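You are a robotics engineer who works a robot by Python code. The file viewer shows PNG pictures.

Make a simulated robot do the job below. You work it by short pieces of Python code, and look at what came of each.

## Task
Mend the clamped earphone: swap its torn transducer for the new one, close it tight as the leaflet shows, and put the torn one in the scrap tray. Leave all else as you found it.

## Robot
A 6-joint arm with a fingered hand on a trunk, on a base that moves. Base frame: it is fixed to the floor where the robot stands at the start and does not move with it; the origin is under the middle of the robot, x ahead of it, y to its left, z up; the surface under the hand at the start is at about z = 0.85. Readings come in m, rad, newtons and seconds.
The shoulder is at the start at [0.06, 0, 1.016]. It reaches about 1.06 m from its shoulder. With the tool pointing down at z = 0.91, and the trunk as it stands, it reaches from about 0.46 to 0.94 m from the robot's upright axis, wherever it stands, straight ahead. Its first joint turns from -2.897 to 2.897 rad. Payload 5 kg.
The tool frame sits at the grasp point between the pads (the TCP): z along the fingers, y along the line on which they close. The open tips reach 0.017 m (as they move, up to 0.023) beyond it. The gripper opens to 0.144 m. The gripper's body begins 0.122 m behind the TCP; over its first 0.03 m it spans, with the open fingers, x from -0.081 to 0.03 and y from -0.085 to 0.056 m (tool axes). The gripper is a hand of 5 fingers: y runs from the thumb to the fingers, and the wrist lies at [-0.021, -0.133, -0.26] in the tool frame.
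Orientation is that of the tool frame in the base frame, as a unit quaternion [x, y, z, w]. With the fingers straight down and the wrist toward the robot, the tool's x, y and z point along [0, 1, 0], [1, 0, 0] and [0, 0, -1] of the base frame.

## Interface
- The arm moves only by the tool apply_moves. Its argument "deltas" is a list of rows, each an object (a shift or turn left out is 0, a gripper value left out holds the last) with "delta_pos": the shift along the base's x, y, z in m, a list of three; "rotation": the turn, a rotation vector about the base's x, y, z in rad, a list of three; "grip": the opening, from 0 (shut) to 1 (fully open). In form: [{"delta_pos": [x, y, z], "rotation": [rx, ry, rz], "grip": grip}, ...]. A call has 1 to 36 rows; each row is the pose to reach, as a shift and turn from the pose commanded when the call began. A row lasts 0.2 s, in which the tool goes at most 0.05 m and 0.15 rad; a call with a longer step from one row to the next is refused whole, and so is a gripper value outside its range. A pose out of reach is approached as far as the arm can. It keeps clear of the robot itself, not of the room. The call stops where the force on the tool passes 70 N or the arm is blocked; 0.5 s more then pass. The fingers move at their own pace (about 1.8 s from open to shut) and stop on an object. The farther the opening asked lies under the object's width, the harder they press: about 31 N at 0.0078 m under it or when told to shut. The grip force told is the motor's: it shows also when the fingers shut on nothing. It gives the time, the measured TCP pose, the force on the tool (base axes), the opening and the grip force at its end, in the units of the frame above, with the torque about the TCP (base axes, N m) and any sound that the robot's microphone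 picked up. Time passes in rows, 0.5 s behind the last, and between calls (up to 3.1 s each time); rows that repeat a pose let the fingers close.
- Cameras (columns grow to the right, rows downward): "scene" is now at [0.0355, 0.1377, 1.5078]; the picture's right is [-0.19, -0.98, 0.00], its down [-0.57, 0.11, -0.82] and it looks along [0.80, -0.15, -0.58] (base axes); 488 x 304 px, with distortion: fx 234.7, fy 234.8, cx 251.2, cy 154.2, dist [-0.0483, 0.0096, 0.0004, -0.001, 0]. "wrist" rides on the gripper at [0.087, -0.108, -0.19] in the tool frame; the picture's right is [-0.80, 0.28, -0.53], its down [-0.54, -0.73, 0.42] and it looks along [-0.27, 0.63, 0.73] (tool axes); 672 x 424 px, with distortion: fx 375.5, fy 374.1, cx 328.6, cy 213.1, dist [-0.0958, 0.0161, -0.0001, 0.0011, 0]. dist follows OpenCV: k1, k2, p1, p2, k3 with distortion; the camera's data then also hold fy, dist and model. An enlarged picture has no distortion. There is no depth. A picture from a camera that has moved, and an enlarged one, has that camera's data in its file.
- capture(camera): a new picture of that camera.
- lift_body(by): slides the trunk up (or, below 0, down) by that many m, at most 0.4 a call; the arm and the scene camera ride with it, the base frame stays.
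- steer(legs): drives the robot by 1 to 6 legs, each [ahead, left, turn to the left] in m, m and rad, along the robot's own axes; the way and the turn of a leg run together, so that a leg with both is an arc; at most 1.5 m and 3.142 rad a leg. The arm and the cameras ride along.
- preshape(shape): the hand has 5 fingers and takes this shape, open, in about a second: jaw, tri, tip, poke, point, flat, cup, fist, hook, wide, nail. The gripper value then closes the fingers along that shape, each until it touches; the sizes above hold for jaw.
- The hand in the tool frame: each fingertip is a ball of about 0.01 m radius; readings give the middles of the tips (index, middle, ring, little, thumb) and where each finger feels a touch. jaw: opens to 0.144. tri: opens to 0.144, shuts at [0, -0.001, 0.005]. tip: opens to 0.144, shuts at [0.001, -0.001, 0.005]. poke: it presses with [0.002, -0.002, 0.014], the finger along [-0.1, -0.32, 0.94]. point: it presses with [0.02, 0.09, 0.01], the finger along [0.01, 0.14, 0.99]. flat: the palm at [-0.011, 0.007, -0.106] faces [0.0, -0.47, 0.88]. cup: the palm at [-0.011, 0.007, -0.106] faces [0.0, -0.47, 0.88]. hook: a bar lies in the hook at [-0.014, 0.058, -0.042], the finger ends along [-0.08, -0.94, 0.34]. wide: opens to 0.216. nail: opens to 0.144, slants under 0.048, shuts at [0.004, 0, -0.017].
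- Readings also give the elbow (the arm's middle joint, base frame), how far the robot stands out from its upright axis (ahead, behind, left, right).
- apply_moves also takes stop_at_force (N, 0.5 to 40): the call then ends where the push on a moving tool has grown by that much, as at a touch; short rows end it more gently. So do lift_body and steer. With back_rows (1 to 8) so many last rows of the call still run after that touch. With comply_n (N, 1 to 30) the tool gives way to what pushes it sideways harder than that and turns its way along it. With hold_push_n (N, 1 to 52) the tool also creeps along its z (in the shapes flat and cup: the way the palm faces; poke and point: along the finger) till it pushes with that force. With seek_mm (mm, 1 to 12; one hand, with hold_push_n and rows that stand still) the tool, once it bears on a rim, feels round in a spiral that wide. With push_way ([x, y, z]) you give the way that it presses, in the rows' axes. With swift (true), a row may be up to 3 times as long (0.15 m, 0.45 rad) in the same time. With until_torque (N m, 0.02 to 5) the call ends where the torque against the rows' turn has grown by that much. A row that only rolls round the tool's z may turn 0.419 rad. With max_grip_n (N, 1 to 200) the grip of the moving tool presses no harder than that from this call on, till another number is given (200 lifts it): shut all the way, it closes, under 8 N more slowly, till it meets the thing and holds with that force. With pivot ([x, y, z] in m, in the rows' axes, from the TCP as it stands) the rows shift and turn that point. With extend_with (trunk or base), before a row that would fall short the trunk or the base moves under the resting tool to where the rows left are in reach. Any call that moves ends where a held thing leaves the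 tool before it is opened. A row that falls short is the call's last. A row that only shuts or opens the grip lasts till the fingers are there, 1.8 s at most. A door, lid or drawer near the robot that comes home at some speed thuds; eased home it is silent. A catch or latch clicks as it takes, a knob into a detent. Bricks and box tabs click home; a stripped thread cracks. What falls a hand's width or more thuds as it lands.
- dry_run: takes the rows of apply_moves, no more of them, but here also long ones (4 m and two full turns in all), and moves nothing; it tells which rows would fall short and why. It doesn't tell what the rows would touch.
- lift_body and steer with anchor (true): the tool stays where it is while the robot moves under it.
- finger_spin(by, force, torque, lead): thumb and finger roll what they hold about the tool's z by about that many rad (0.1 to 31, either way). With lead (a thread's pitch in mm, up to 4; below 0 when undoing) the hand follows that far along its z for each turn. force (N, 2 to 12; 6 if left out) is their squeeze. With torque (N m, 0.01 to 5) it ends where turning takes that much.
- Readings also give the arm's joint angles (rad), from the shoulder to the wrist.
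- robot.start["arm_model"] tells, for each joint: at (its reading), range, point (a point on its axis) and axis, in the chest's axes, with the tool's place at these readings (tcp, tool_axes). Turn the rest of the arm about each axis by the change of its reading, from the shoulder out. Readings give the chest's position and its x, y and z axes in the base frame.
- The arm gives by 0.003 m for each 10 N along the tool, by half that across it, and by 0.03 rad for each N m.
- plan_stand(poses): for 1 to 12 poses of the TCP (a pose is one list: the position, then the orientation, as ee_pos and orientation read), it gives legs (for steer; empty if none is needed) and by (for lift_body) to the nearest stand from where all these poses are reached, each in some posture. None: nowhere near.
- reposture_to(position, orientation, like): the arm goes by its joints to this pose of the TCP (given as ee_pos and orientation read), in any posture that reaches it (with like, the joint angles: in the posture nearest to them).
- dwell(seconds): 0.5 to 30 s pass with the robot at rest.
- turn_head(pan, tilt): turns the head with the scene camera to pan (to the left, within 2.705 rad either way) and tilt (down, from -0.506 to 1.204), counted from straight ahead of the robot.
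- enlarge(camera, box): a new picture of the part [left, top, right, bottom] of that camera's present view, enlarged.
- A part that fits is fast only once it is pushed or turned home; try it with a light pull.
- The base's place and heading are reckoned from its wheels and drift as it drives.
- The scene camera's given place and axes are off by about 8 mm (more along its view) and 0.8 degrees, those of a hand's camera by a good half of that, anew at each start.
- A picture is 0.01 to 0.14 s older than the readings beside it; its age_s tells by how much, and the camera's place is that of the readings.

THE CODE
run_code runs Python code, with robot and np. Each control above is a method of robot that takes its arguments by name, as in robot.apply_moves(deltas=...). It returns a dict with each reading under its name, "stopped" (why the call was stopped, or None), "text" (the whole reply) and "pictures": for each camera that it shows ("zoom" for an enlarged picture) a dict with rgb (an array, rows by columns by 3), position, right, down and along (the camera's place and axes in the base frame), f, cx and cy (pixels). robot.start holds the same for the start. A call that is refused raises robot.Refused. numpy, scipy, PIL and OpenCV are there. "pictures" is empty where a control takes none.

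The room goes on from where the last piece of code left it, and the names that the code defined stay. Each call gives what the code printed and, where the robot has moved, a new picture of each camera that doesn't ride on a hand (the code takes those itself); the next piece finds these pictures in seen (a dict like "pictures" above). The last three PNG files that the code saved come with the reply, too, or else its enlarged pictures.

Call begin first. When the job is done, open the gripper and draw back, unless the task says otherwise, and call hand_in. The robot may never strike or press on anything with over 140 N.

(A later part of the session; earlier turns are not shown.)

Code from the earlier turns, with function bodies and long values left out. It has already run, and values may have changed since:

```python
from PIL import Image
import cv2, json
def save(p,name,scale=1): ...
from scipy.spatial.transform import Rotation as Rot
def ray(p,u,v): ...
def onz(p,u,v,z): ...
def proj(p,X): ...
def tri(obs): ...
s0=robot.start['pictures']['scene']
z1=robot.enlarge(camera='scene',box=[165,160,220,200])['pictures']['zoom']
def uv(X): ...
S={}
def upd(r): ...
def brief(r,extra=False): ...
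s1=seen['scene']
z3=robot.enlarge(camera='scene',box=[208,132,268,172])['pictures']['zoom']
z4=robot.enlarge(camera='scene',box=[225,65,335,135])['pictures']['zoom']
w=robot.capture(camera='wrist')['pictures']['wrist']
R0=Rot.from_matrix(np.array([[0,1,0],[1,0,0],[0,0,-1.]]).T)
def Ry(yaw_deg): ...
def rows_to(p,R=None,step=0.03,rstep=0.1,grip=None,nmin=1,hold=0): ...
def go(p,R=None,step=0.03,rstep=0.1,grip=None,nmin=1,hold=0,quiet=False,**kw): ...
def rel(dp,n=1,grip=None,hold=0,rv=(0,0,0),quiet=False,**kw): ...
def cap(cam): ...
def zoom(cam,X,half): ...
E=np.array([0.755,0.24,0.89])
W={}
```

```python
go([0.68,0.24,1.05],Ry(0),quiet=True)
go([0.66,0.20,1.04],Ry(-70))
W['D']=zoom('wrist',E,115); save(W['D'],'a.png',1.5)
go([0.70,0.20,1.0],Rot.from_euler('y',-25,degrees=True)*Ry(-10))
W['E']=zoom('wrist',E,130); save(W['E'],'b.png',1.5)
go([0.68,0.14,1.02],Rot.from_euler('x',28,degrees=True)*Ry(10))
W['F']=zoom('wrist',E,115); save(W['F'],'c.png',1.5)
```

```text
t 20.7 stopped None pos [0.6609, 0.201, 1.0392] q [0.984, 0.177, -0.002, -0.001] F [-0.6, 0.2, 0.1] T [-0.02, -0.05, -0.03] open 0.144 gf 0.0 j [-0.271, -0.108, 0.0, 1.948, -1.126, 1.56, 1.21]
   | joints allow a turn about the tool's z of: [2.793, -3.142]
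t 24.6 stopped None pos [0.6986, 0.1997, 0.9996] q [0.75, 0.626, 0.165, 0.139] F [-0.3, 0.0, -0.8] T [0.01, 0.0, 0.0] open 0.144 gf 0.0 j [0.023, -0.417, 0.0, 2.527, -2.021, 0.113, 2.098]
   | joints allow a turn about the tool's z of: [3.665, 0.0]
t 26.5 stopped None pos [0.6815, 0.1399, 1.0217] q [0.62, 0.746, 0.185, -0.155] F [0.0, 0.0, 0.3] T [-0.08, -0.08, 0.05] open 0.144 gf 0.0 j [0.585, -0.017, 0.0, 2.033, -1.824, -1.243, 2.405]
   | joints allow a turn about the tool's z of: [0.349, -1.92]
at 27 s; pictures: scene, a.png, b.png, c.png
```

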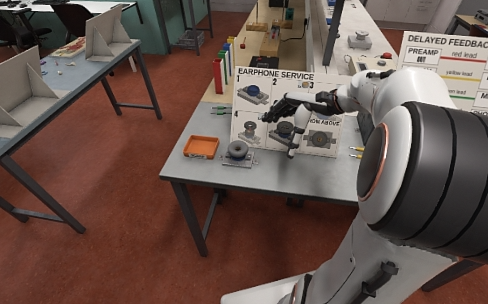

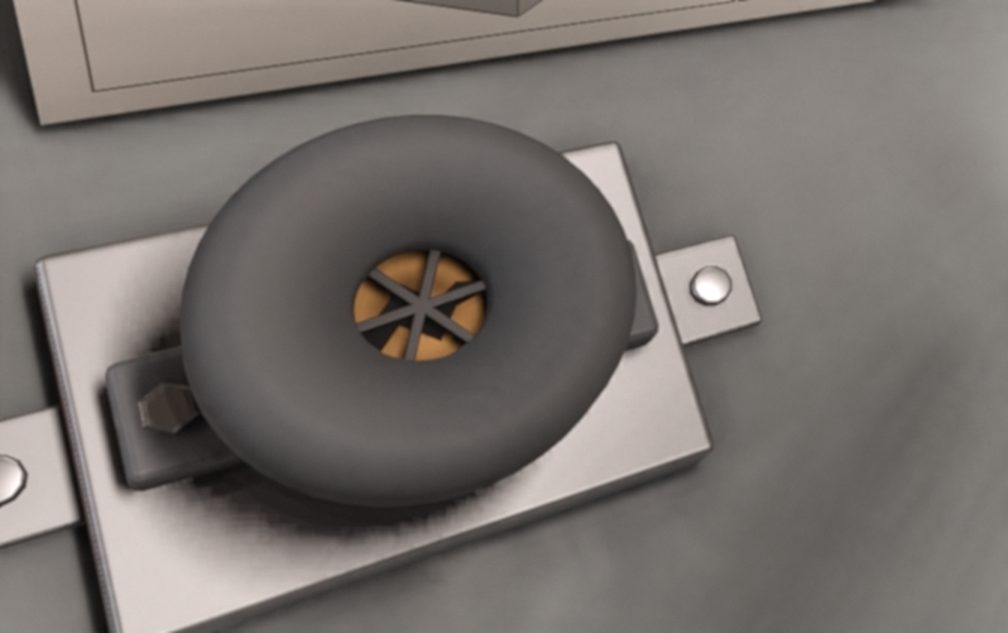

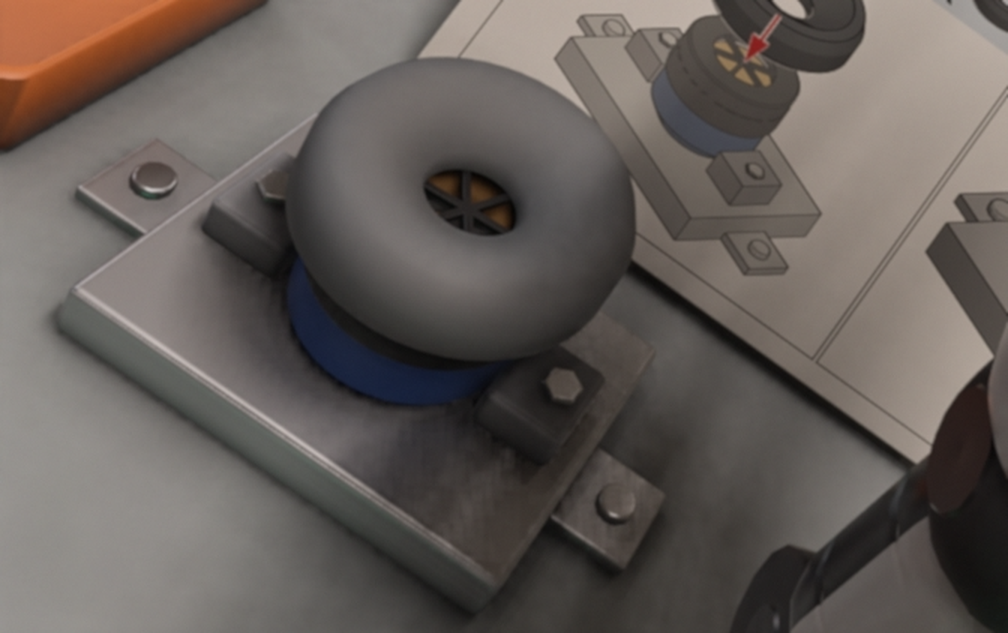

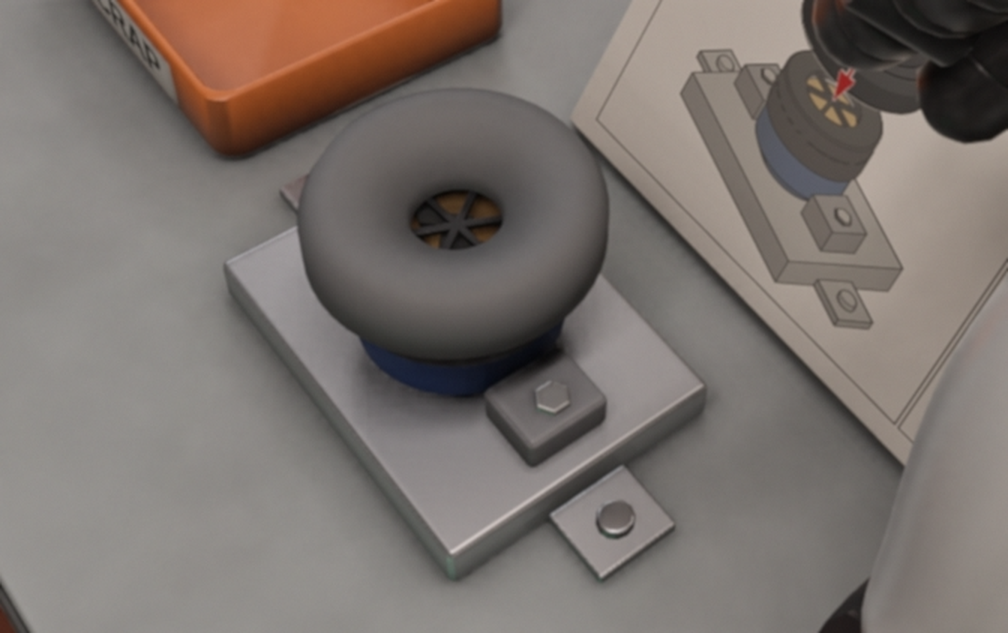

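```python
from scipy.optimize import least_squares
OB={'A':dict(boltL=(234,100),boltR=(592,545),hexR=(549,420),hub=(472,222),FR=(430,583),FL=(116,194),BR=(685,414),li=(555,75),ld=(869,472)),
'B':dict(boltL=(27,264),boltR=(648,397),hexL=(190,259),hub=(435,261),FL=(48,459),FR=(585,546),BL=(156,100),ld=(784,148)),
'C':dict(boltR=(450,576),hexR=(476,430),hub=(510,211),FL=(246,40),FR=(284,534),BR=(609,484),li=(663,98),lo=(637,73)),
'D':dict(boltR=(711,285),hexL=(166,408),hub=(423,306),BL=(39,262),BR=(615,143),FR=(710,447),li=(93,91),lo=(41,125)),
'E':dict(boltL=(154,177),boltR=(617,502),hexR=(563,385),hub=(467,208),FL=(75,291),FR=(495,580),ld=(817,360)),
'F':dict(boltR=(617,516),hexR=(552,396),hub=(457,224),FL=(226,265),FR=(452,555),BR=(704,386),li=(596,120),ld=(896,424))}
def corr(p,x):
    # x: shift and turn in the camera's own axes
    M=np.stack([p['right'],p['down'],p['along']],1)
    u_,_,vt=np.linalg.svd(M); M=u_@vt
    q=dict(p); q['position']=np.array(p['position'])+M@x[:3]
    M2=M@Rot.from_rotvec(x[3:6]).as_matrix()
    q['right'],q['down'],q['along']=M2.T
    return q
def px(u,s): return ((u[0]+.5)/s-.5,(u[1]+.5)/s-.5)
names=sorted({n for o in OB.values() for n in o})
X0=np.array([tri([(W[k],*px(o[n],1.5)) for k,o in OB.items() if n in o])[0] for n in names])
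def res(x):
    P=x[6:].reshape(-1,3); out=[]
    for k,o in OB.items():
        c=corr(W[k],x[:6])
        for n,u in o.items(): out+=list(proj(c,P[names.index(n)])[0]-np.array(px(u,1.5)))
    return np.r_[out,x[:3]/0.005,x[3:6]/0.008]
sol=least_squares(res,np.r_[np.zeros(6),X0.ravel()],x_scale=0.001)
xw=sol.x[:6]; PT=dict(zip(names,sol.x[6:].reshape(-1,3)))
print(xw,np.sqrt(np.mean(res(sol.x)[:-6]**2)),np.sqrt(np.mean(res(np.r_[np.zeros(6),X0.ravel()])[:-6]**2)))
cov=np.linalg.inv(sol.jac.T@sol.jac); print(np.sqrt(np.diag(cov))[:9])
for n in names: print(n,PT[n],X0[names.index(n)])
print((PT['boltL']+PT['boltR'])/2,(PT['hexL']+PT['hexR'])/2,(PT['FL']+PT['FR']+PT['BL']+PT['BR'])/4)
print(res(sol.x).round(1))
```

```text
[ 0.0093 -0.0001  0.0023  0.0001 -0.0096 -0.0026] 1.1410903093570577 5.31110787105781
[0.0009 0.0009 0.0005 0.0021 0.0021 0.0013 0.001  0.0005 0.0027]
BL [0.8148 0.2922 0.8718] [0.8247 0.2935 0.8512]
BR [0.7769 0.1915 0.8646] [0.7779 0.1951 0.8581]
FL [0.746  0.3197 0.865 ] [0.7456 0.3252 0.8611]
FR [0.706  0.2205 0.8649] [0.7066 0.2251 0.8582]
boltL [0.7871 0.3179 0.8583] [0.7893 0.3234 0.8525]
boltR [0.7366 0.1939 0.8579] [0.7375 0.1979 0.8513]
hexL [0.7747 0.294  0.8866] [0.7828 0.2957 0.8662]
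hexR [0.7465 0.2186 0.88  ] [0.7429 0.2236 0.8793]
hub [0.7612 0.2555 0.9081] [0.7627 0.2604 0.9021]
ld [0.7929 0.1425 0.8643] [0.7933 0.1469 0.8599]
li [0.8445 0.2653 0.8625] [0.8458 0.2694 0.8576]
lo [0.8466 0.2747 0.853 ] [0.856 0.277 0.834]
[0.7619 0.2559 0.8581] [0.7606 0.2563 0.8833] [0.761  0.256  0.8666]
[-0.1  0.2 -0.3  1.  -0.1  0.5 -0.6  0.1 -0.5 -0.5  0.2  1.3 -0.2  0.3 -1.1  0.4  0.3 -0.3 -1.2  0.7  1.8  0.3  1.   1.1  0.6  1.5 -1.2  1.8  1.1
  1.7  0.2  0.2  1.1 -1.4  1.4 -1.5  1.9 -0.9  0.1 -1.1  0.8 -1.5  0.6 -1.1  1.  -1.1  1.5 -2.1 -0.4 -0.2 -0.9 -2.8 -1.1 -0.5 -1.5 -2.6 -0.2 -0.1
  0.3 -1.  -1.3 -3.5  0.7 -0.1  0.1 -0.3  1.7 -0.2 -0.9  0.9  0.1  0.8  1.5  1.4  1.4 -0.5  0.3  2.1 -1.   0.5 -2.3  1.3 -1.1  0.7 -1.6  0.5  0.8
  0.1 -1.3 -0.2 -1.2  1.6  0.5  1.4 -0.9  0.7  1.9 -0.   0.5  0.  -1.2 -0.3]
at 27 s; pictures: none, as the robot has not moved
```

```python
# refit with per-view pose noise and symmetric heights
keys=list(OB)
def res2(x):
    P=x[6:6+3*len(names)].reshape(-1,3); dv=x[6+3*len(names):].reshape(-1,6); out=[]
    g=lambda n:P[names.index(n)]
    for i,(k,o) in enumerate(OB.items()):
        c=corr(corr(W[k],x[:6]),dv[i])
        for n,u in o.items(): out+=list((proj(c,g(n))[0]-np.array(px(u,1.5)))/0.8)
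    out+=[(g(a)[2]-g(b)[2])/0.0002 for a,b in [('BL','BR'),('BR','FR'),('FR','FL'),('boltL','boltR'),('hexL','hexR'),('li','ld')]]
    return np.r_[out,x[:3]/0.005,x[3:6]/0.008,(dv/np.array([.0004]*3+[.001]*3)).ravel()]
sol2=least_squares(res2,np.r_[sol.x,np.zeros(36)],x_scale=0.001)
xw=sol2.x[:6]; PT=dict(zip(names,sol2.x[6:6+3*len(names)].reshape(-1,3)));print(xw,sol2.cost)
for n in names: print(n,PT[n])
print((PT['boltL']+PT['boltR'])/2,(PT['hexL']+PT['hexR'])/2,(PT['FL']+PT['FR']+PT['BL']+PT['BR'])/4)
# scene camera
so=[(z3,'boltL',(232,375)),(z3,'boltR',(767,440)),(z3,'hexR',(655,367)),(z3,'hexL',(331,328)),(z3,'hub',(489,268)),(z3,'FL',(243,478)),(z3,'FR',(688,531)),(z3,'BR',(739,300)),(z3,'BL',(318,255)),(z3,'ld',(914,234))]
def ress(x): return np.r_[np.concatenate([proj(corr(p,x),PT[n])[0]-np.array(px(u,2)) for p,n,u in so]),x[:3]/0.008,x[3:]/0.014]
ss=least_squares(ress,np.zeros(6),x_scale=0.001); xs=ss.x; print(xs,ress(xs).round(1))
def circ(c,r,z,n=90):
    a=np.linspace(0,2*np.pi,n); return np.stack([c[0]+r*np.cos(a),c[1]+r*np.sin(a),np.full(n,z)],1)
def overlay(p,curves,name,s=1.5,gamma=1.0):
    im=cv2.resize(np.asarray(p['rgb']).astype(np.uint8),None,fx=s,fy=s,interpolation=cv2.INTER_CUBIC)
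    if gamma!=1: im=(255*(im/255.)**gamma).astype(np.uint8)
    cols=[(255,0,0),(0,255,0),(0,200,255),(255,255,0),(255,0,255)]
    for i,c in enumerate(curves):
        for u in (proj(p,c)+.5)*s-.5: cv2.circle(im,(int(round(u[0])),int(round(u[1]))),1,cols[i%5],-1)
    Image.fromarray(im).save(name)
C=PT['hub'][:2].copy()
# torus fit to outline points
outl={'A':[(284,205),(447,52),(650,235),(490,386),(350,322),(590,110)],'B':[(231,260),(430,72),(626,265),(430,452)],'C':[(335,210),(510,36),(677,215),(515,392)],'D':[(181,330),(425,115),(636,285),(395,506)],'E':[(286,205),(447,58),(635,215),(485,361)],'F':[(299,220),(460,88),(608,215),(455,359)]}
def rest(x):
    out=[];cc=circ(x[:2],x[3],x[2],720)
    for k,l in list(outl.items())+[('S',[(332,250),(492,127),(646,255),(488,389)])]:
        p=corr(W[k],xw) if k!='S' else corr(z3,xs)
        for u in l:
            o,d=ray(p,*px(u,1.5 if k!='S' else 2)); out.append(np.linalg.norm(np.cross(cc-o,d),axis=1).min()-x[4])
    return np.array(out)*1000
st=least_squares(rest,[C[0],C[1],.915,.025,.012],x_scale=.001);print(st.x,rest(st.x).round(1))
print('leaf TL',tri([(corr(s0,xs),*px((487,262),2.5)),(corr(z4,xs),*px((95,15),2))]))
```

```text
[0.0037 0.0015 0.0007 0.0024 0.0053 0.0004] 23.70569521820515
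BL [0.8181 0.2906 0.8634]
BR [0.7772 0.1911 0.8634]
FL [0.7465 0.32   0.8635]
FR [0.7059 0.2208 0.8634]
boltL [0.7876 0.3177 0.8568]
boltR [0.7364 0.1938 0.8568]
hexL [0.7772 0.2929 0.8787]
hexR [0.7463 0.2188 0.8787]
hub [0.7617 0.2557 0.9061]
ld [0.7924 0.1417 0.8632]
li [0.8446 0.2646 0.8631]
lo [0.8456 0.2743 0.8564]
[0.762  0.2558 0.8568] [0.7617 0.2558 0.8787] [0.7619 0.2556 0.8634]
[-0.0011 -0.0015 -0.0146  0.0006 -0.0136 -0.0124] [-0.3  0.3 -0.   0.   1.2 -0.5 -0.2 -0.6 -0.  -1.5  0.2  0.6 -0.4  1.1 -0.2  1.7  0.3  0.1 -0.4 -1.2 -0.1 -0.2 -1.8  0.  -1.  -0.9]
[0.7617 0.2557 0.9087 0.0203 0.017 ] [-0.5  0.3  0.4  0.5 -1.8  0.5  0.4  0.4 -0.3  0.1  1.3 -1.1 -0.6  1.  -0.5 -0.5  0.3  0.9  1.4  0.6 -0.8 -0.3 -0.8  0.7  0.   0.  -0.5 -0.1 -0.3
 -0.7]
leaf TL (array([0.9629, 0.2183, 1.1261]), [0.0022579989318338932, 0.002257998931834163])
at 27 s; pictures: none, as the robot has not moved
```

```python
C=np.array([0.7618,0.2557])
go([0.62,0.16,1.16],S['R'])
try:
    r=upd(robot.reposture_to(position=[0.62,0.18,1.16],orientation=Ry(0).as_quat().tolist(),like=[0.2,-0.3,0,1.9,0.0,1.1,-0.6])); brief(r)
except robot.Refused as e: print('refused',e)
r=upd(robot.preshape(shape='tri')); brief(r,True)
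```

```text
t 28.2 stopped None pos [0.6198, 0.1602, 1.1581] q [0.622, 0.745, 0.186, -0.153] F [0.3, -0.5, -0.8] T [-0.01, -0.02, 0.0] open 0.144 gf 0.1 j [0.632, -0.265, 0.0, 1.934, -1.827, -1.548, 2.786]
   | joints allow a turn about the tool's z of: [0.175, -1.396]
refused it found no way there; nothing moved
t 29.1 stopped None pos [0.6202, 0.1602, 1.1579] q [0.621, 0.745, 0.188, -0.155] F [0.5, -0.2, 0.0] T [-0.03, -0.01, -0.02] open 0.1425 gf 0.1 j [0.632, -0.262, 0.0, 1.93, -1.826, -1.552, 2.787]
   | fingertips: [[0.0124, 0.081, 0.0048], [-0.012, 0.0818, 0.0064], [-0.0364, -0.0114, -0.0732], [-0.0512, -0.0137, -0.0812], [0.0003, -0.0827, 0.0032]]
at 29 s; pictures: scene
```

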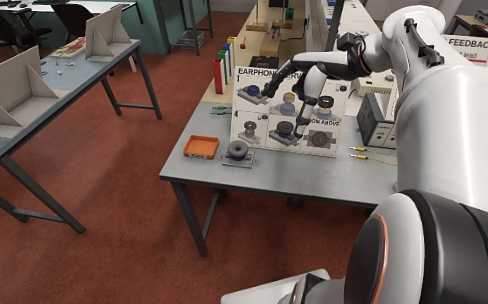

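```python
AM=robot.start['arm_model']
def fk(q,r=None,links=False):
    r=r or S['r']
    Rm=np.eye(3);t=np.zeros(3);pts=[]
    for i in range(7):
        ax=np.array(AM['axis'][i]);pt=np.array(AM['point'][i]); pts.append(Rm@pt+t)
        if np.linalg.norm(ax)<.5: continue
        Ri=Rot.from_rotvec(ax/np.linalg.norm(ax)*(q[i]-AM['at'][i])).as_matrix()
        t=t+Rm@(pt-Ri@pt); Rm=Rm@Ri
    Cx=np.array(r['chest axes']).T; cp=np.array(r['chest position'])
    p=cp+Cx@(Rm@np.array(AM['tcp'])+t); Rt=Rot.from_matrix(Cx@Rm@np.array(AM['tool_axes']).T)
    if links: return p,Rt,np.array([cp+Cx@a for a in pts])
    return p,Rt
def ik(p,R,q0):
    idx=[0,1,3,4,5,6]
    def f(x):
        q=np.zeros(7);q[idx]=x;a,b=fk(q);return np.r_[a-p,0.3*(b*R.inv()).as_rotvec()]
    s=least_squares(f,np.array(q0)[idx]);q=np.zeros(7);q[idx]=s.x;return q,s.cost
q=np.array(S['r']['joint angles']);print(fk(q)[0],S['p'],(fk(q)[1]*S['R'].inv()).as_rotvec())
qq=np.array([0.2,-0.3,0,1.9,0,1.1,-.6])
for yaw in range(-150,151,15):
    qq0=[0.2,-0.1,0,2.1,0,.8,-.6] if yaw in(-150,0) else qq
    if yaw==-150: qq0=[-.2,.3,0,1.6,-1.5,2.3,2.2]
    qq,c=ik(np.r_[C,0.9],Ry(yaw),qq0);print(yaw,qq,round(c,6))
```

```text
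[0.6212 0.1596 1.1588] [0.6202 0.1602 1.1579] [-0.0024  0.0005  0.0001]
-150 [-0.195   0.7617  0.      1.1115 -1.1195  2.4072  1.8986] 0.0
-135 [-0.2389  0.6958  0.      1.2209 -1.125   2.2376  1.8189] 0.0
-120 [-0.2765  0.6171  0.      1.3486 -1.1197  2.0447  1.755 ] 0.0
-105 [-0.3053  0.5303  0.      1.4852 -1.1135  1.8397  1.6948] 0.0
-90 [-0.3225  0.4396  0.      1.6231 -1.1092  1.6268  1.631 ] 0.0
-75 [-0.3248  0.3488  0.      1.7554 -1.1049  1.4069  1.5569] 0.0
-60 [-0.309   0.2621  0.      1.8757 -1.0939  1.1794  1.4639] 0.0
-45 [-0.2725  0.1851  0.      1.9773 -1.061   0.9444  1.3365] 0.0
-30 [-0.2152  0.1248  0.      2.0533 -0.9722  0.7066  1.1399] 0.0
-15 [-0.141   0.0885  0.      2.0973 -0.7418  0.4875  0.7815] 0.0
0 [-0.0585  0.0818  0.      2.1054 -0.2091  0.3603  0.0701] 0.0
15 [ 0.0206  0.1058  0.      2.0766  0.3695  0.4292 -0.7846] 0.0
30 [ 0.0859  0.1566  0.      2.0138  0.5747  0.6244 -1.3267] 0.0
45 [ 0.1315  0.2273  0.      1.9225  0.5723  0.8517 -1.6765] 0.0
60 [ 0.156   0.3106  0.      1.8094  0.4878  1.0822 -1.9483] 0.0
75 [ 0.1611  0.4002  0.      1.6814  0.3654  1.3092 -2.1888] 0.0
90 [ 0.1499  0.4915  0.      1.5451  0.2203  1.532  -2.4211] 0.0
105 [ 0.1257  0.5804  0.      1.4071  0.0563  1.7507 -2.6597] 0.0
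120 [ 0.0916  0.6631  0.      1.2744 -0.1278  1.9641 -2.9152] 0.0
135 [ 0.0501  0.7352  0.      1.1558 -0.3341  2.1684 -3.1945] 0.0
150 [ 0.0036  0.7912  0.      1.0618 -0.5597  2.3538 -3.4972] 0.0
at 29 s; pictures: none, as the robot has not moved
```

```python
q=np.array(S['r']['joint angles'])
P0=S['p'].copy()
def solve3(p,w,q0):
    def f(x): return fk(np.r_[x[0],x[1],0,x[2],w])[0]-p
    s=least_squares(f,[q0[0],q0[1],q0[3]]);return np.r_[s.x[0],s.x[1],0,s.x[2],w],s.cost
way=[np.array(q[4:]),np.array([-1.2,-0.25,1.2]),np.array([-1.1,0.3,1.0]),np.array([-0.3,1.05,-0.1])]
path=[];qq=q
for a,b,n in zip(way[:-1],way[1:],[14,8,12]):
    for i in range(1,n+1):
        qq,c=solve3(P0,a+(b-a)*i/n,qq);path.append(qq)
rows=[];prev=S['R']
for qq in path:
    p,R,L=fk(qq,links=True); print(qq,'z',R.as_matrix()[:,2],'wrist',L[5],round((R*prev.inv()).magnitude(),3));prev=R
    rows.append({'delta_pos':(p-P0).tolist(),'rotation':(R*S['R'].inv()).as_rotvec().tolist()})
print(robot.dry_run(deltas=rows)['text'])
```

```text
[ 0.6625 -0.3414  0.      2.0307 -1.7813 -1.459   2.6736] z [ 0.1116  0.4636 -0.879 ] wrist [0.4648 0.0059 1.3528] 0.11
[ 0.6841 -0.4197  0.      2.1242 -1.7366 -1.366   2.5603] z [ 0.2185  0.4399 -0.8711] wrist [0.4394 0.0174 1.3391] 0.11
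[ 0.6964 -0.4979  0.      2.2133 -1.6919 -1.273   2.4469] z [ 0.3186  0.4028 -0.858 ] wrist [0.4168 0.0313 1.3251] 0.108
[ 0.6986 -0.5738  0.      2.2965 -1.6471 -1.18    2.3336] z [ 0.4095  0.3559 -0.8401] wrist [0.3974 0.0468 1.311 ] 0.104
[ 0.6906 -0.6458  0.      2.3727 -1.6024 -1.087   2.2202] z [ 0.4895  0.3026 -0.8178] wrist [0.3813 0.0627 1.2969] 0.099
[ 0.6728 -0.7121  0.      2.4412 -1.5577 -0.994   2.1069] z [ 0.558   0.2464 -0.7924] wrist [0.3682 0.0783 1.2833] 0.093
[ 0.6456 -0.7718  0.      2.5015 -1.513  -0.901   1.9935] z [ 0.615   0.19   -0.7653] wrist [0.358  0.0931 1.2705] 0.085
[ 0.6101 -0.8241  0.      2.5534 -1.4683 -0.808   1.8801] z [ 0.6609  0.1353 -0.7382] wrist [0.3502 0.1068 1.2589] 0.077
[ 0.5676 -0.8689  0.      2.5968 -1.4236 -0.715   1.7668] z [ 0.6965  0.0834 -0.7127] wrist [0.3445 0.1195 1.2488] 0.069
[ 0.5192 -0.9064  0.      2.6319 -1.3789 -0.622   1.6534] z [ 0.7228  0.0346 -0.6901] wrist [0.3404 0.131  1.2404] 0.061
[ 0.4664 -0.937   0.      2.6587 -1.3341 -0.529   1.5401] z [ 0.7407 -0.0109 -0.6717] wrist [0.3377 0.1417 1.234 ] 0.053
[ 0.4105 -0.9609  0.      2.6775 -1.2894 -0.436   1.4267] z [ 0.751  -0.0531 -0.6582] wrist [0.3361 0.1514 1.2298] 0.046
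[ 0.353  -0.9785  0.      2.6885 -1.2447 -0.343   1.3134] z [ 0.7542 -0.0925 -0.6501] wrist [0.3355 0.1605 1.2278] 0.041
[ 0.2949 -0.99    0.      2.6918 -1.2    -0.25    1.2   ] z [ 0.7509 -0.129  -0.6477] wrist [0.3357 0.169  1.228 ] 0.038
[ 0.2579 -0.9936  0.      2.6884 -1.1875 -0.1812  1.175 ] z [ 0.7441 -0.1344 -0.6545] wrist [0.3364 0.174  1.2299] 0.029
[ 0.2214 -0.9949  0.      2.6823 -1.175  -0.1125  1.15  ] z [ 0.7355 -0.139  -0.6631] wrist [0.3374 0.1789 1.2326] 0.029
[ 0.1856 -0.9937  0.      2.6736 -1.1625 -0.0437  1.125 ] z [ 0.7253 -0.1427 -0.6735] wrist [0.3386 0.1837 1.236 ] 0.03
[ 0.1506 -0.9902  0.      2.6624 -1.15    0.025   1.1   ] z [ 0.7132 -0.1458 -0.6856] wrist [0.3402 0.1883 1.2402] 0.031
[ 0.1168 -0.9842  0.      2.6484 -1.1375  0.0938  1.075 ] z [ 0.6993 -0.1481 -0.6993] wrist [0.3422 0.1927 1.2451] 0.033
[ 0.0844 -0.9757  0.      2.6319 -1.125   0.1625  1.05  ] z [ 0.6833 -0.1497 -0.7146] wrist [0.3446 0.1971 1.2507] 0.034
[ 0.0534 -0.9646  0.      2.6127 -1.1125  0.2313  1.025 ] z [ 0.6653 -0.1507 -0.7312] wrist [0.3474 0.2013 1.2571] 0.036
[ 0.0242 -0.9509  0.      2.5908 -1.1     0.3     1.    ] z [ 0.645  -0.151  -0.7491] wrist [0.3507 0.2054 1.2641] 0.038
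[ 0.0048 -0.931   0.      2.5593 -1.0333  0.3625  0.9083] z [ 0.6155 -0.1535 -0.773 ] wrist [0.3554 0.2083 1.2741] 0.04
[-0.0093 -0.9072  0.      2.5232 -0.9667  0.425   0.8167] z [ 0.5813 -0.1535 -0.799 ] wrist [0.361  0.2105 1.2853] 0.044
[-0.0175 -0.8796  0.      2.4828 -0.9     0.4875  0.725 ] z [ 0.5428 -0.1505 -0.8263] wrist [0.3677 0.2119 1.2975] 0.048
[-0.0195 -0.8486  0.      2.4388 -0.8333  0.55    0.6333] z [ 0.5002 -0.1441 -0.8539] wrist [0.3753 0.2124 1.3104] 0.052
[-0.0151 -0.8145  0.      2.3918 -0.7667  0.6125  0.5417] z [ 0.4541 -0.1338 -0.8809] wrist [0.384  0.2118 1.3237] 0.055
[-0.0043 -0.7779  0.      2.3426 -0.7     0.675   0.45  ] z [ 0.4052 -0.1192 -0.9064] wrist [0.3936 0.2099 1.3371] 0.057
[ 0.0128 -0.7395  0.      2.2921 -0.6333  0.7375  0.3583] z [ 0.3545 -0.0998 -0.9297] wrist [0.404  0.2066 1.3503] 0.059
[ 0.0358 -0.6998  0.      2.2411 -0.5667  0.8     0.2667] z [ 0.3029 -0.0755 -0.95  ] wrist [0.4149 0.2016 1.363 ] 0.061
[ 0.0645 -0.6593  0.      2.1906 -0.5     0.8625  0.175 ] z [ 0.2515 -0.046  -0.9668] wrist [0.4262 0.1948 1.3749] 0.062
[ 0.0982 -0.6186  0.      2.1414 -0.4333  0.925   0.0833] z [ 0.2013 -0.0113 -0.9795] wrist [0.4375 0.1862 1.3857] 0.062
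[ 0.1365 -0.5782  0.      2.0943 -0.3667  0.9875 -0.0083] z [ 0.1531  0.0285 -0.9878] wrist [0.4487 0.1756 1.3951] 0.063
[ 0.1787 -0.5382  0.      2.0501 -0.3     1.05   -0.1   ] z [ 0.108   0.073  -0.9915] wrist [0.4594 0.1631 1.403 ] 0.064
would fall short: row 3, 4, 5, 6, 7, 8, 9, 10, 11, 12, 13, 14, 15, 16, 17, 18, 19, 20, 21, 22, 23, 24, 25, 26, 27, 28, 29, 30, 31, 32, 33, 34 (row 3: the arm would meet the robot's body; short by 0.0 m and 0.105 rad; another posture of the arm reaches the last pose; with extend_with the robot looks for a place from which the rows are in reach)
fingertips at the last pose, as now bent (base frame): [[0.701, 0.146, 1.161], [0.694, 0.123, 1.158], [0.591, 0.124, 1.226], [0.583, 0.11, 1.233], [0.542, 0.187, 1.149]]
at 29 s; pictures: scene
```

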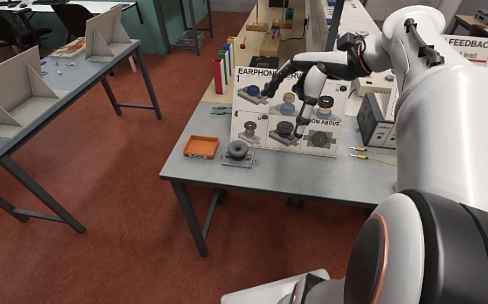

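```python
P1=np.array([0.76,0.42,1.14])
way=[np.array(q[4:]),np.array([-1.2,-0.25,1.2]),np.array([-1.1,0.3,1.0]),np.array([-0.5,0.9,0.2])]
path=[];qq=q;k=0
for a,b,n in zip(way[:-1],way[1:],[16,8,10]):
    for i in range(1,n+1):
        k+=1; s_=min(1,k/12)
        qq,c=solve3(P0+(P1-P0)*s_,a+(b-a)*i/n,qq);path.append(qq)
rows=[];prev=S['R']
for qq in path:
    p,R,L=fk(qq,links=True); print(qq,'uv',uv(p),'z',R.as_matrix()[:,2],round((R*prev.inv()).magnitude(),3));prev=R
    rows.append({'delta_pos':(p-P0).tolist(),'rotation':(R*S['R'].inv()).as_rotvec().tolist()})
print(robot.dry_run(deltas=rows)['text'])
```

```text
[ 0.5923 -0.2937  0.      1.9904 -1.7869 -1.4706  2.6878] uv [0.504  0.4222 1.1564] z [ 0.0595  0.4757 -0.8776] 0.082
[ 0.5463 -0.3171  0.      2.0407 -1.7478 -1.3893  2.5886] uv [0.5059 0.4468 1.1549] z [ 0.1143  0.4789 -0.8704] 0.079
[ 0.4946 -0.3342  0.      2.0845 -1.7086 -1.3079  2.4894] uv [0.5078 0.4713 1.1534] z [ 0.1649  0.4812 -0.861 ] 0.074
[ 0.4378 -0.3448  0.      2.1212 -1.6695 -1.2265  2.3902] uv [0.5096 0.4958 1.1519] z [ 0.2109  0.4822 -0.8503] 0.069
[ 0.3766 -0.3489  0.      2.1505 -1.6304 -1.1451  2.2911] uv [0.5115 0.5203 1.1504] z [ 0.2525  0.4816 -0.8392] 0.063
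[ 0.312  -0.3466  0.      2.1723 -1.5913 -1.0637  2.1919] uv [0.5134 0.5448 1.1489] z [ 0.2901  0.4792 -0.8284] 0.058
[ 0.2448 -0.3384  0.      2.1864 -1.5521 -0.9824  2.0927] uv [0.5153 0.5693 1.1475] z [ 0.324   0.4743 -0.8186] 0.053
[ 0.1759 -0.3247  0.      2.193  -1.513  -0.901   1.9935] uv [0.5172 0.5938 1.146 ] z [ 0.3547  0.4667 -0.8102] 0.049
[ 0.1063 -0.306   0.      2.1923 -1.4739 -0.8196  1.8943] uv [0.519  0.6184 1.1445] z [ 0.3827  0.456  -0.8035] 0.045
[ 0.0366 -0.2827  0.      2.1843 -1.4347 -0.7383  1.7951] uv [0.5209 0.6429 1.143 ] z [ 0.4084  0.4421 -0.7986] 0.043
[-0.0324 -0.255   0.      2.1692 -1.3956 -0.6569  1.6959] uv [0.5228 0.6674 1.1415] z [ 0.4321  0.4248 -0.7955] 0.041
[-0.1    -0.2234  0.      2.1471 -1.3565 -0.5755  1.5967] uv [0.5247 0.6919 1.14  ] z [ 0.454   0.4041 -0.7941] 0.04
[-0.1324 -0.2462  0.      2.1704 -1.3174 -0.4941  1.4976] uv [0.5247 0.6919 1.14  ] z [ 0.4911  0.3647 -0.7911] 0.054
[-0.1665 -0.2649  0.      2.1872 -1.2782 -0.4127  1.3984] uv [0.5247 0.6919 1.14  ] z [ 0.5221  0.3227 -0.7895] 0.052
[-0.2015 -0.2796  0.      2.1977 -1.2391 -0.3314  1.2992] uv [0.5247 0.6919 1.14  ] z [ 0.5468  0.2789 -0.7894] 0.05
[-0.2369 -0.2902  0.      2.2019 -1.2    -0.25    1.2   ] uv [0.5247 0.6919 1.14  ] z [ 0.5654  0.2337 -0.791 ] 0.049
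[-0.2628 -0.2951  0.      2.1997 -1.1875 -0.1812  1.175 ] uv [0.5247 0.6919 1.14  ] z [ 0.5648  0.2135 -0.7971] 0.037
[-0.2884 -0.2979  0.      2.1947 -1.175  -0.1125  1.15  ] uv [0.5247 0.6919 1.14  ] z [ 0.5621  0.1935 -0.8041] 0.037
[-0.3136 -0.2985  0.      2.187  -1.1625 -0.0437  1.125 ] uv [0.5247 0.6919 1.14  ] z [ 0.5573  0.1736 -0.8119] 0.037
[-0.3382 -0.2971  0.      2.1765 -1.15    0.025   1.1   ] uv [0.5247 0.6919 1.14  ] z [ 0.5504  0.1539 -0.8206] 0.037
[-0.362  -0.2936  0.      2.1634 -1.1375  0.0938  1.075 ] uv [0.5247 0.6919 1.14  ] z [ 0.5414  0.1346 -0.8299] 0.038
[-0.3849 -0.2881  0.      2.1476 -1.125   0.1625  1.05  ] uv [0.5247 0.6919 1.14  ] z [ 0.5303  0.1156 -0.8399] 0.039
[-0.4067 -0.2805  0.      2.1291 -1.1125  0.2313  1.025 ] uv [0.5247 0.6919 1.14  ] z [ 0.5169  0.0971 -0.8505] 0.039
[-0.4272 -0.2708  0.      2.1079 -1.1     0.3     1.    ] uv [0.5247 0.6919 1.14  ] z [ 0.5014  0.0792 -0.8616] 0.04
[-0.4405 -0.2582  0.      2.0797 -1.04    0.36    0.92  ] uv [0.5247 0.6919 1.14  ] z [ 0.4791  0.0614 -0.8756] 0.036
[-0.4504 -0.2432  0.      2.0477 -0.98    0.42    0.84  ] uv [0.5247 0.6919 1.14  ] z [ 0.4524  0.0458 -0.8906] 0.038
[-0.4568 -0.2262  0.      2.012  -0.92    0.48    0.76  ] uv [0.5247 0.6919 1.14  ] z [ 0.4214  0.0328 -0.9063] 0.04
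[-0.4595 -0.2071  0.      1.9731 -0.86    0.54    0.68  ] uv [0.5247 0.6919 1.14  ] z [ 0.3863  0.023  -0.9221] 0.042
[-0.4582 -0.1861  0.      1.9315 -0.8     0.6     0.6   ] uv [0.5247 0.6919 1.14  ] z [ 0.3475  0.0167 -0.9375] 0.044
[-0.4531 -0.1634  0.      1.8875 -0.74    0.66    0.52  ] uv [0.5247 0.6919 1.14  ] z [ 0.3054  0.0143 -0.9521] 0.046
[-0.444  -0.1393  0.      1.8419 -0.68    0.72    0.44  ] uv [0.5247 0.6919 1.14  ] z [ 0.2604  0.016  -0.9654] 0.048
[-0.4311 -0.1138  0.      1.7951 -0.62    0.78    0.36  ] uv [0.5247 0.6919 1.14  ] z [ 0.213   0.022  -0.9768] 0.05
[-0.4146 -0.0871  0.      1.7476 -0.56    0.84    0.28  ] uv [0.5247 0.6919 1.14  ] z [ 0.1637  0.0323 -0.986 ] 0.051
[-0.3947 -0.0595  0.      1.7002 -0.5     0.9     0.2   ] uv [0.5247 0.6919 1.14  ] z [ 0.1132  0.0468 -0.9925] 0.053
every row is in reach
fingertips at the last pose, as now bent (base frame): [[0.839, 0.439, 1.145], [0.843, 0.415, 1.144], [0.744, 0.38, 1.21], [0.742, 0.364, 1.219], [0.678, 0.413, 1.128]]
at 29 s; pictures: scene
```

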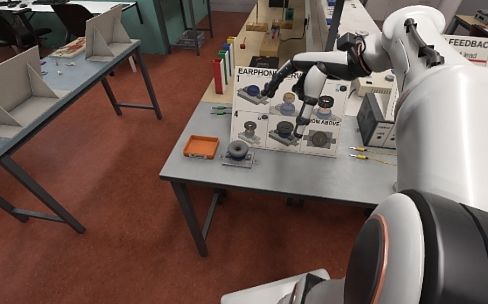

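```python
r=upd(robot.apply_moves(deltas=rows));brief(r)
```

```text
t 36.5 stopped None pos [0.7594, 0.4201, 1.1397] q [0.675, 0.735, 0.057, 0.026] F [0.5, -0.3, 0.6] T [0.05, 0.0, -0.02] open 0.1425 gf 0.0 j [-0.398, -0.059, 0.0, 1.698, -0.51, 0.906, 0.211]
   | joints allow a turn about the tool's z of: [1.745, -2.094]
at 36 s; pictures: scene
```

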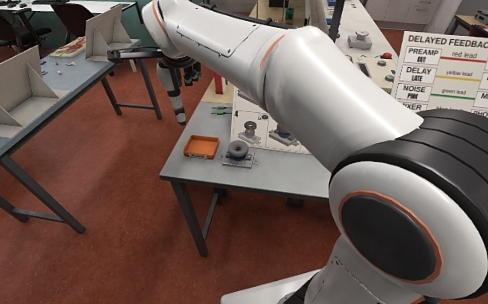

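```python
go([0.74,0.33,1.16],Ry(0),quiet=True)
r=upd(robot.lift_body(by=-0.12));brief(r);print(r['chest position'])
W['T1']=zoom('wrist',np.array([0.86,0.38,0.86]),130); save(W['T1'],'a.png',1.5)
go([0.72,0.26,1.03],Ry(-10))
W['T2']=zoom('wrist',np.array([0.86,0.38,0.86]),130); save(W['T2'],'b.png',1.5)
for g in (0.7,):
    r=rel([0,0,0],grip=g);brief(r,True)
save(cap('wrist'),'c.png',1.5)
for yaw in (-90,-60,-30,0,30,60): print(yaw,ik(np.r_[C,0.9],Ry(yaw),[0,0,0,2,0,.8,0]))
```

```text
t 39.8 stopped None pos [0.7403, 0.3304, 1.0412] q [0.707, 0.707, -0.002, 0.0] F [-0.7, 1.1, -0.2] T [0.04, 0.01, 0.0] open 0.1425 gf 0.0 j [-0.241, -0.089, 0.0, 1.634, -0.489, 1.145, -0.019]
[0.1441, 0.2097, 0.8964]
t 40.9 stopped None pos [0.7198, 0.2598, 1.0284] q [0.767, 0.642, 0.001, -0.003] F [0.2, -0.5, 0.8] T [-0.03, -0.01, -0.01] open 0.1425 gf 0.0 j [-0.133, -0.183, 0.0, 1.756, -0.527, 1.122, 0.079]
   | joints allow a turn about the tool's z of: [1.745, -2.094]
t 42.4 stopped None pos [0.7199, 0.2602, 1.0283] q [0.766, 0.642, -0.001, 0.0] F [0.3, -0.2, -0.6] T [0.0, 0.01, 0.0] open 0.1012 gf 0.0 j [-0.136, -0.18, 0.0, 1.752, -0.534, 1.127, 0.079]
   | mean force: [-0.14, 0.05, 0.04]
   | joints allow a turn about the tool's z of: [1.745, -2.094]
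t 42.4 stopped None pos [0.7199, 0.2602, 1.0283] q [0.766, 0.642, -0.001, 0.0] F [0.3, -0.2, -0.6] T [0.0, 0.01, 0.0] open 0.1012 gf 0.0 j [-0.136, -0.18, 0.0, 1.752, -0.534, 1.127, 0.079]
   | mean force: [-0.14, 0.05, 0.04]
   | fingertips: [[0.0121, 0.0602, 0.0057], [-0.0136, 0.0601, 0.0057], [-0.0359, -0.0096, -0.079], [-0.0509, -0.0124, -0.0877], [-0.0003, -0.0605, 0.0051]]
   | joints allow a turn about the tool's z of: [1.745, -2.094]
-90 (array([-0.3204,  0.3487,  0.    ,  1.4518, -1.2254,  1.9158,  1.346 ]), np.float64(3.7533704471881646e-28))
-60 (array([-0.3066,  0.1519,  0.    ,  1.7093, -1.0901,  1.4344,  1.1692]), np.float64(1.878100604621117e-28))
-30 (array([-0.2126,  0.0024,  0.    ,  1.8835, -0.8363,  0.9748,  0.7812]), np.float64(1.50471493888387e-28))
0 (array([-0.0558, -0.0435,  0.    ,  1.9332, -0.2421,  0.7054, -0.0863]), np.float64(2.0924389058297068e-26))
30 (array([ 0.0883,  0.0379,  0.    ,  1.8442,  0.2777,  0.9036, -1.1317]), np.float64(2.9478230609171427e-21))
60 (array([ 0.158 ,  0.2068,  0.    ,  1.6411,  0.2955,  1.3337, -1.8227]), np.float64(3.504786037319194e-18))
at 42 s; pictures: scene, a.png, b.png, c.png
```

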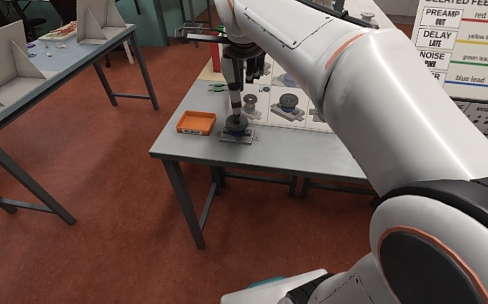

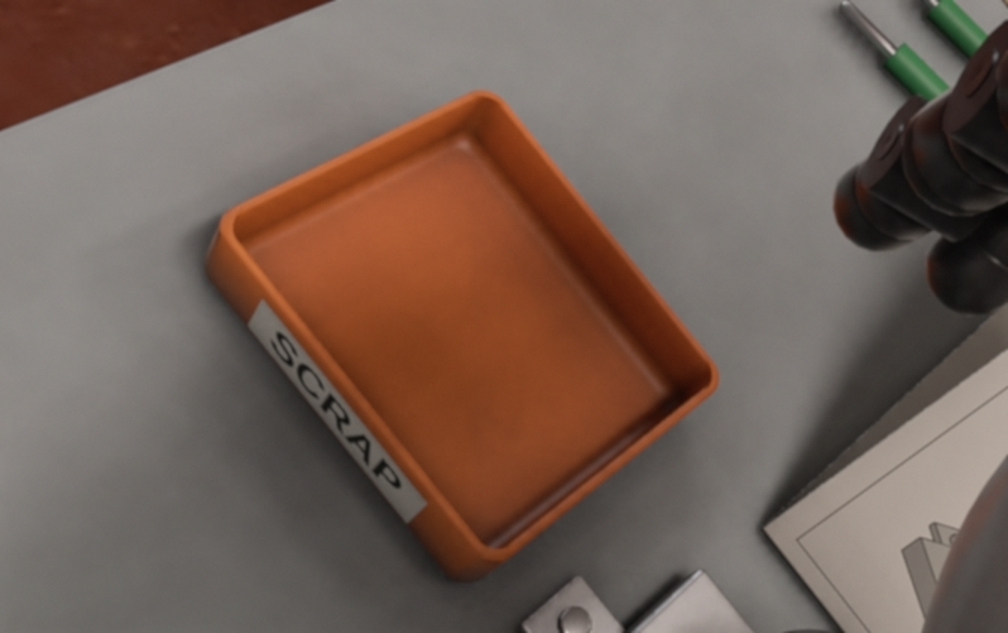

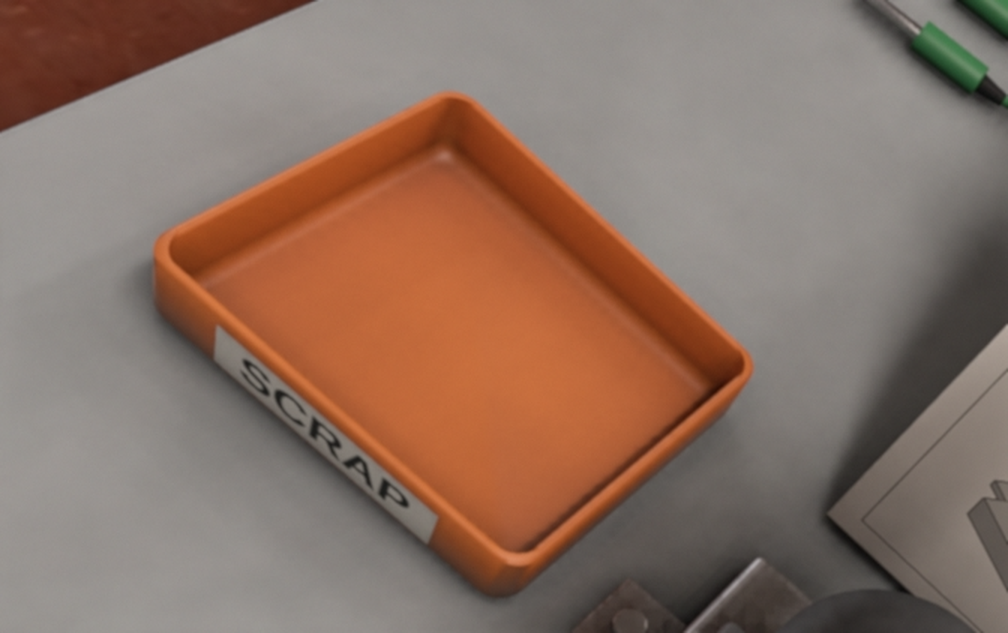

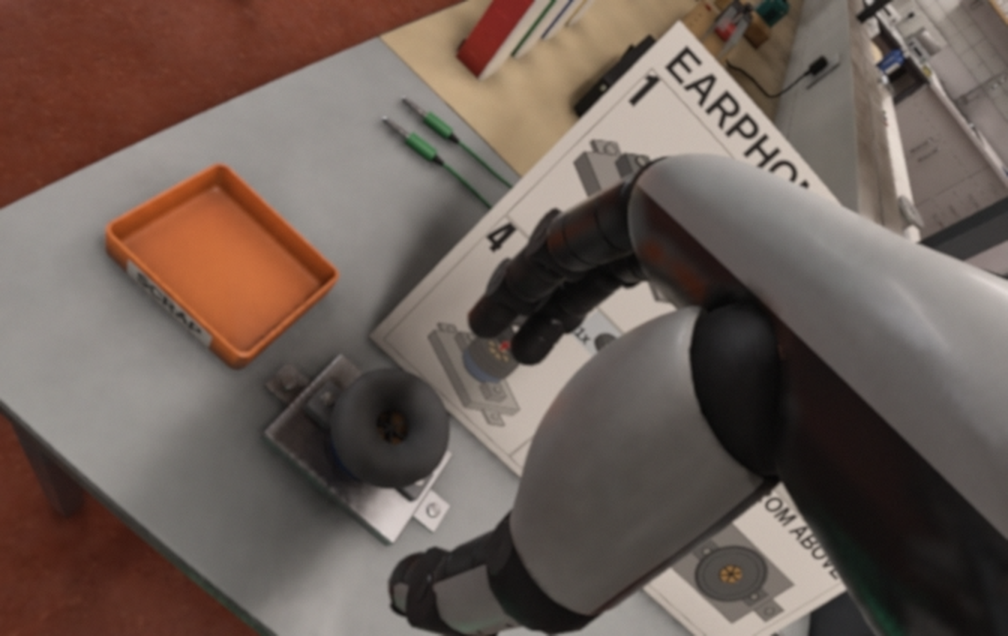

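```python
def cw(p): return corr(p,xw)
def cs(p): return corr(p,xs)
tc=[]
for a,b in [((484,93),(453,95)),((716,380),(750,365)),((497,558),(520,563)),((222,220),(160,245))]:
    X,e=tri([(cw(W['T1']),*px(a,1.5)),(cw(W['T2']),*px(b,1.5))]);tc.append(X);print(X,e,onz(cw(W['T1']),*px(a,1.5),0.873))
TR=np.mean(tc,0);print('tray',TR)
robot.turn_head(pan=-0.1,tilt=0.72)
go([C[0],C[1],0.96],Ry(0),step=0.02,hold=1)
print(S['r']['robot x, y, heading'],S['r']['chest position'])
z=zoom('wrist',np.r_[C,0.91],170); overlay(cw(z),[circ(C,0.037,0.909),np.array([PT[n] for n in names])],'a.png')
z=zoom('scene',np.r_[C,0.93],50); overlay(cs(z),[circ(C,0.037,0.909),np.array([PT[n] for n in names]),S['p']+S['R'].apply(S['r']['fingertips'])],'b.png',2)
```

```text
[0.9134 0.4213 0.8774] [0.0003972991550943197, 0.0003972991550940518] [0.9174 0.4213 0.873 ]
[0.8679 0.3157 0.8811] [0.00030158248374682775, 0.0003015824837470021] [0.8737 0.3133 0.873 ]
[0.7811 0.3508 0.8841] [0.0008307282446305144, 0.0008307282446306076] [0.7867 0.3486 0.873 ]
[0.8288 0.4571 0.8762] [0.0002127750085047324, 0.00021277500850518663] [0.8308 0.4574 0.873 ]
tray [0.8478 0.3862 0.8797]
t 45.1 stopped None pos [0.7623, 0.2558, 0.9601] q [0.707, 0.708, 0.001, -0.001] F [0.0, 0.2, -0.2] T [-0.01, 0.03, -0.01] open 0.1022 gf 0.0 j [-0.054, -0.07, 0.0, 1.812, -0.272, 0.878, -0.155]
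   | joints allow a turn about the tool's z of: [2.094, -1.92]
[0.1425, 0.2047, 0.004] [0.1441, 0.2095, 0.8964]
at 45 s; pictures: scene, a.png, b.png
```

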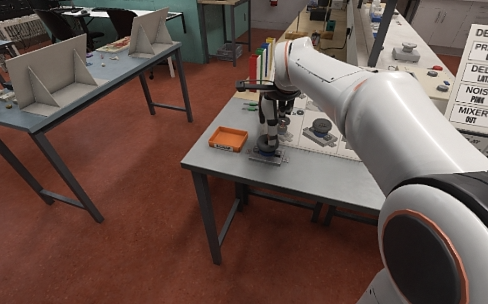

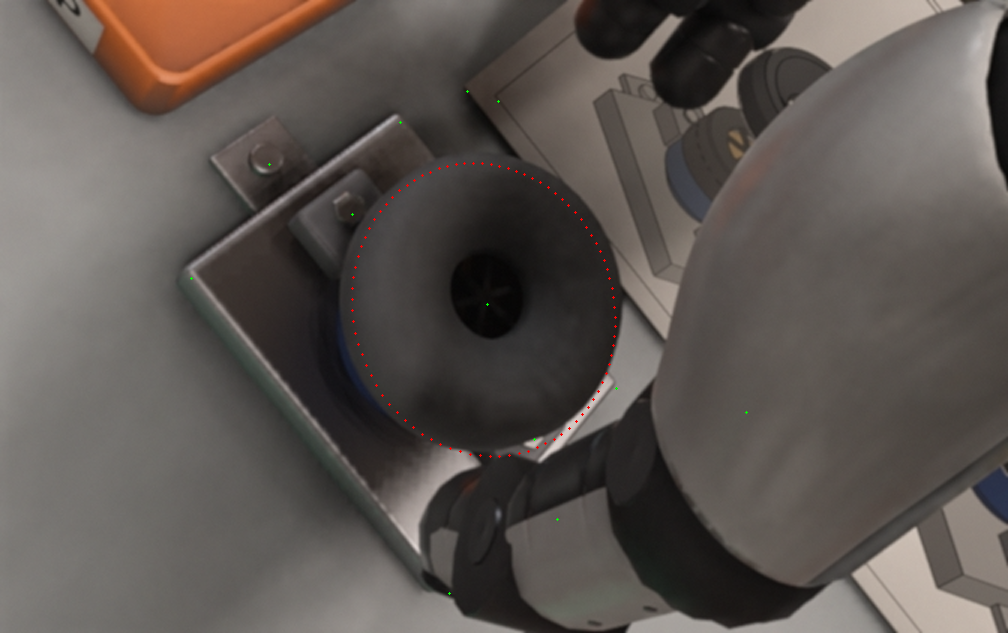

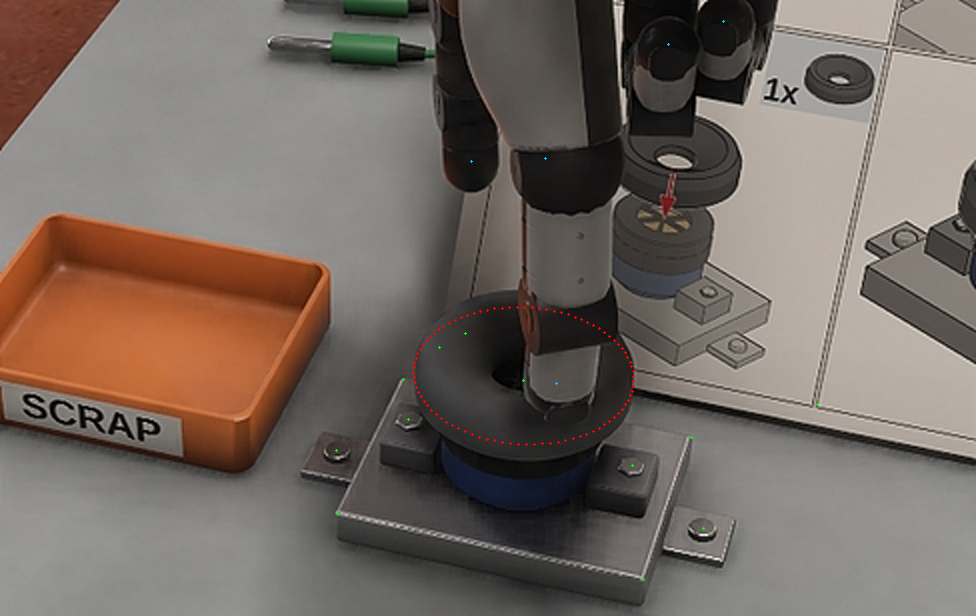

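```python
C=np.array([0.7622,0.2563])
go([C[0],C[1],0.913],Ry(0),step=0.005,stop_at_force=4)
z=zoom('scene',np.r_[C,0.91],40); save(z,'a.png',2)
if not S['r']['stopped']:
    r=rel([0,0,0],grip=0.3,hold=3,max_grip_n=20,quiet=True);brief(r,True)
    z=zoom('scene',np.r_[C,0.91],40); save(z,'b.png',2)
    z=zoom('wrist',np.r_[C,0.91],170); save(z,'c.png',1.5)
```

```text
t 47.7 stopped None pos [0.7634, 0.256, 0.9134] q [0.707, 0.707, -0.003, 0.001] F [-0.6, -1.4, -0.5] T [0.0, 0.0, -0.01] open 0.1022 gf 0.1 j [-0.059, -0.049, 0.0, 1.904, -0.26, 0.749, -0.096]
   | joints allow a turn about the tool's z of: [2.269, -2.094]
t 49.8 stopped None pos [0.7633, 0.2557, 0.9134] q [0.707, 0.707, -0.002, 0.002] F [3.5, 0.3, -0.2] T [-0.03, -0.01, 0.0] open 0.0631 gf 20.4 j [-0.059, -0.049, 0.0, 1.904, -0.258, 0.745, -0.098]
   | mean force: [1.88, 0.48, 0.0]
   | fingertips: [[0.0128, 0.0408, 0.0055], [-0.0113, 0.0414, 0.0068], [-0.0365, -0.0074, -0.093], [-0.0518, -0.0086, -0.0991], [0.0006, -0.0448, 0.0042]]
   | touch: [[0.0091, 0.035, 0.0061], [-0.0112, 0.0351, 0.0063], -, -, [-0.0004, -0.0361, 0.0039]]
   | joints allow a turn about the tool's z of: [2.269, -2.094]
at 50 s; pictures: scene, a.png, b.png, c.png
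```

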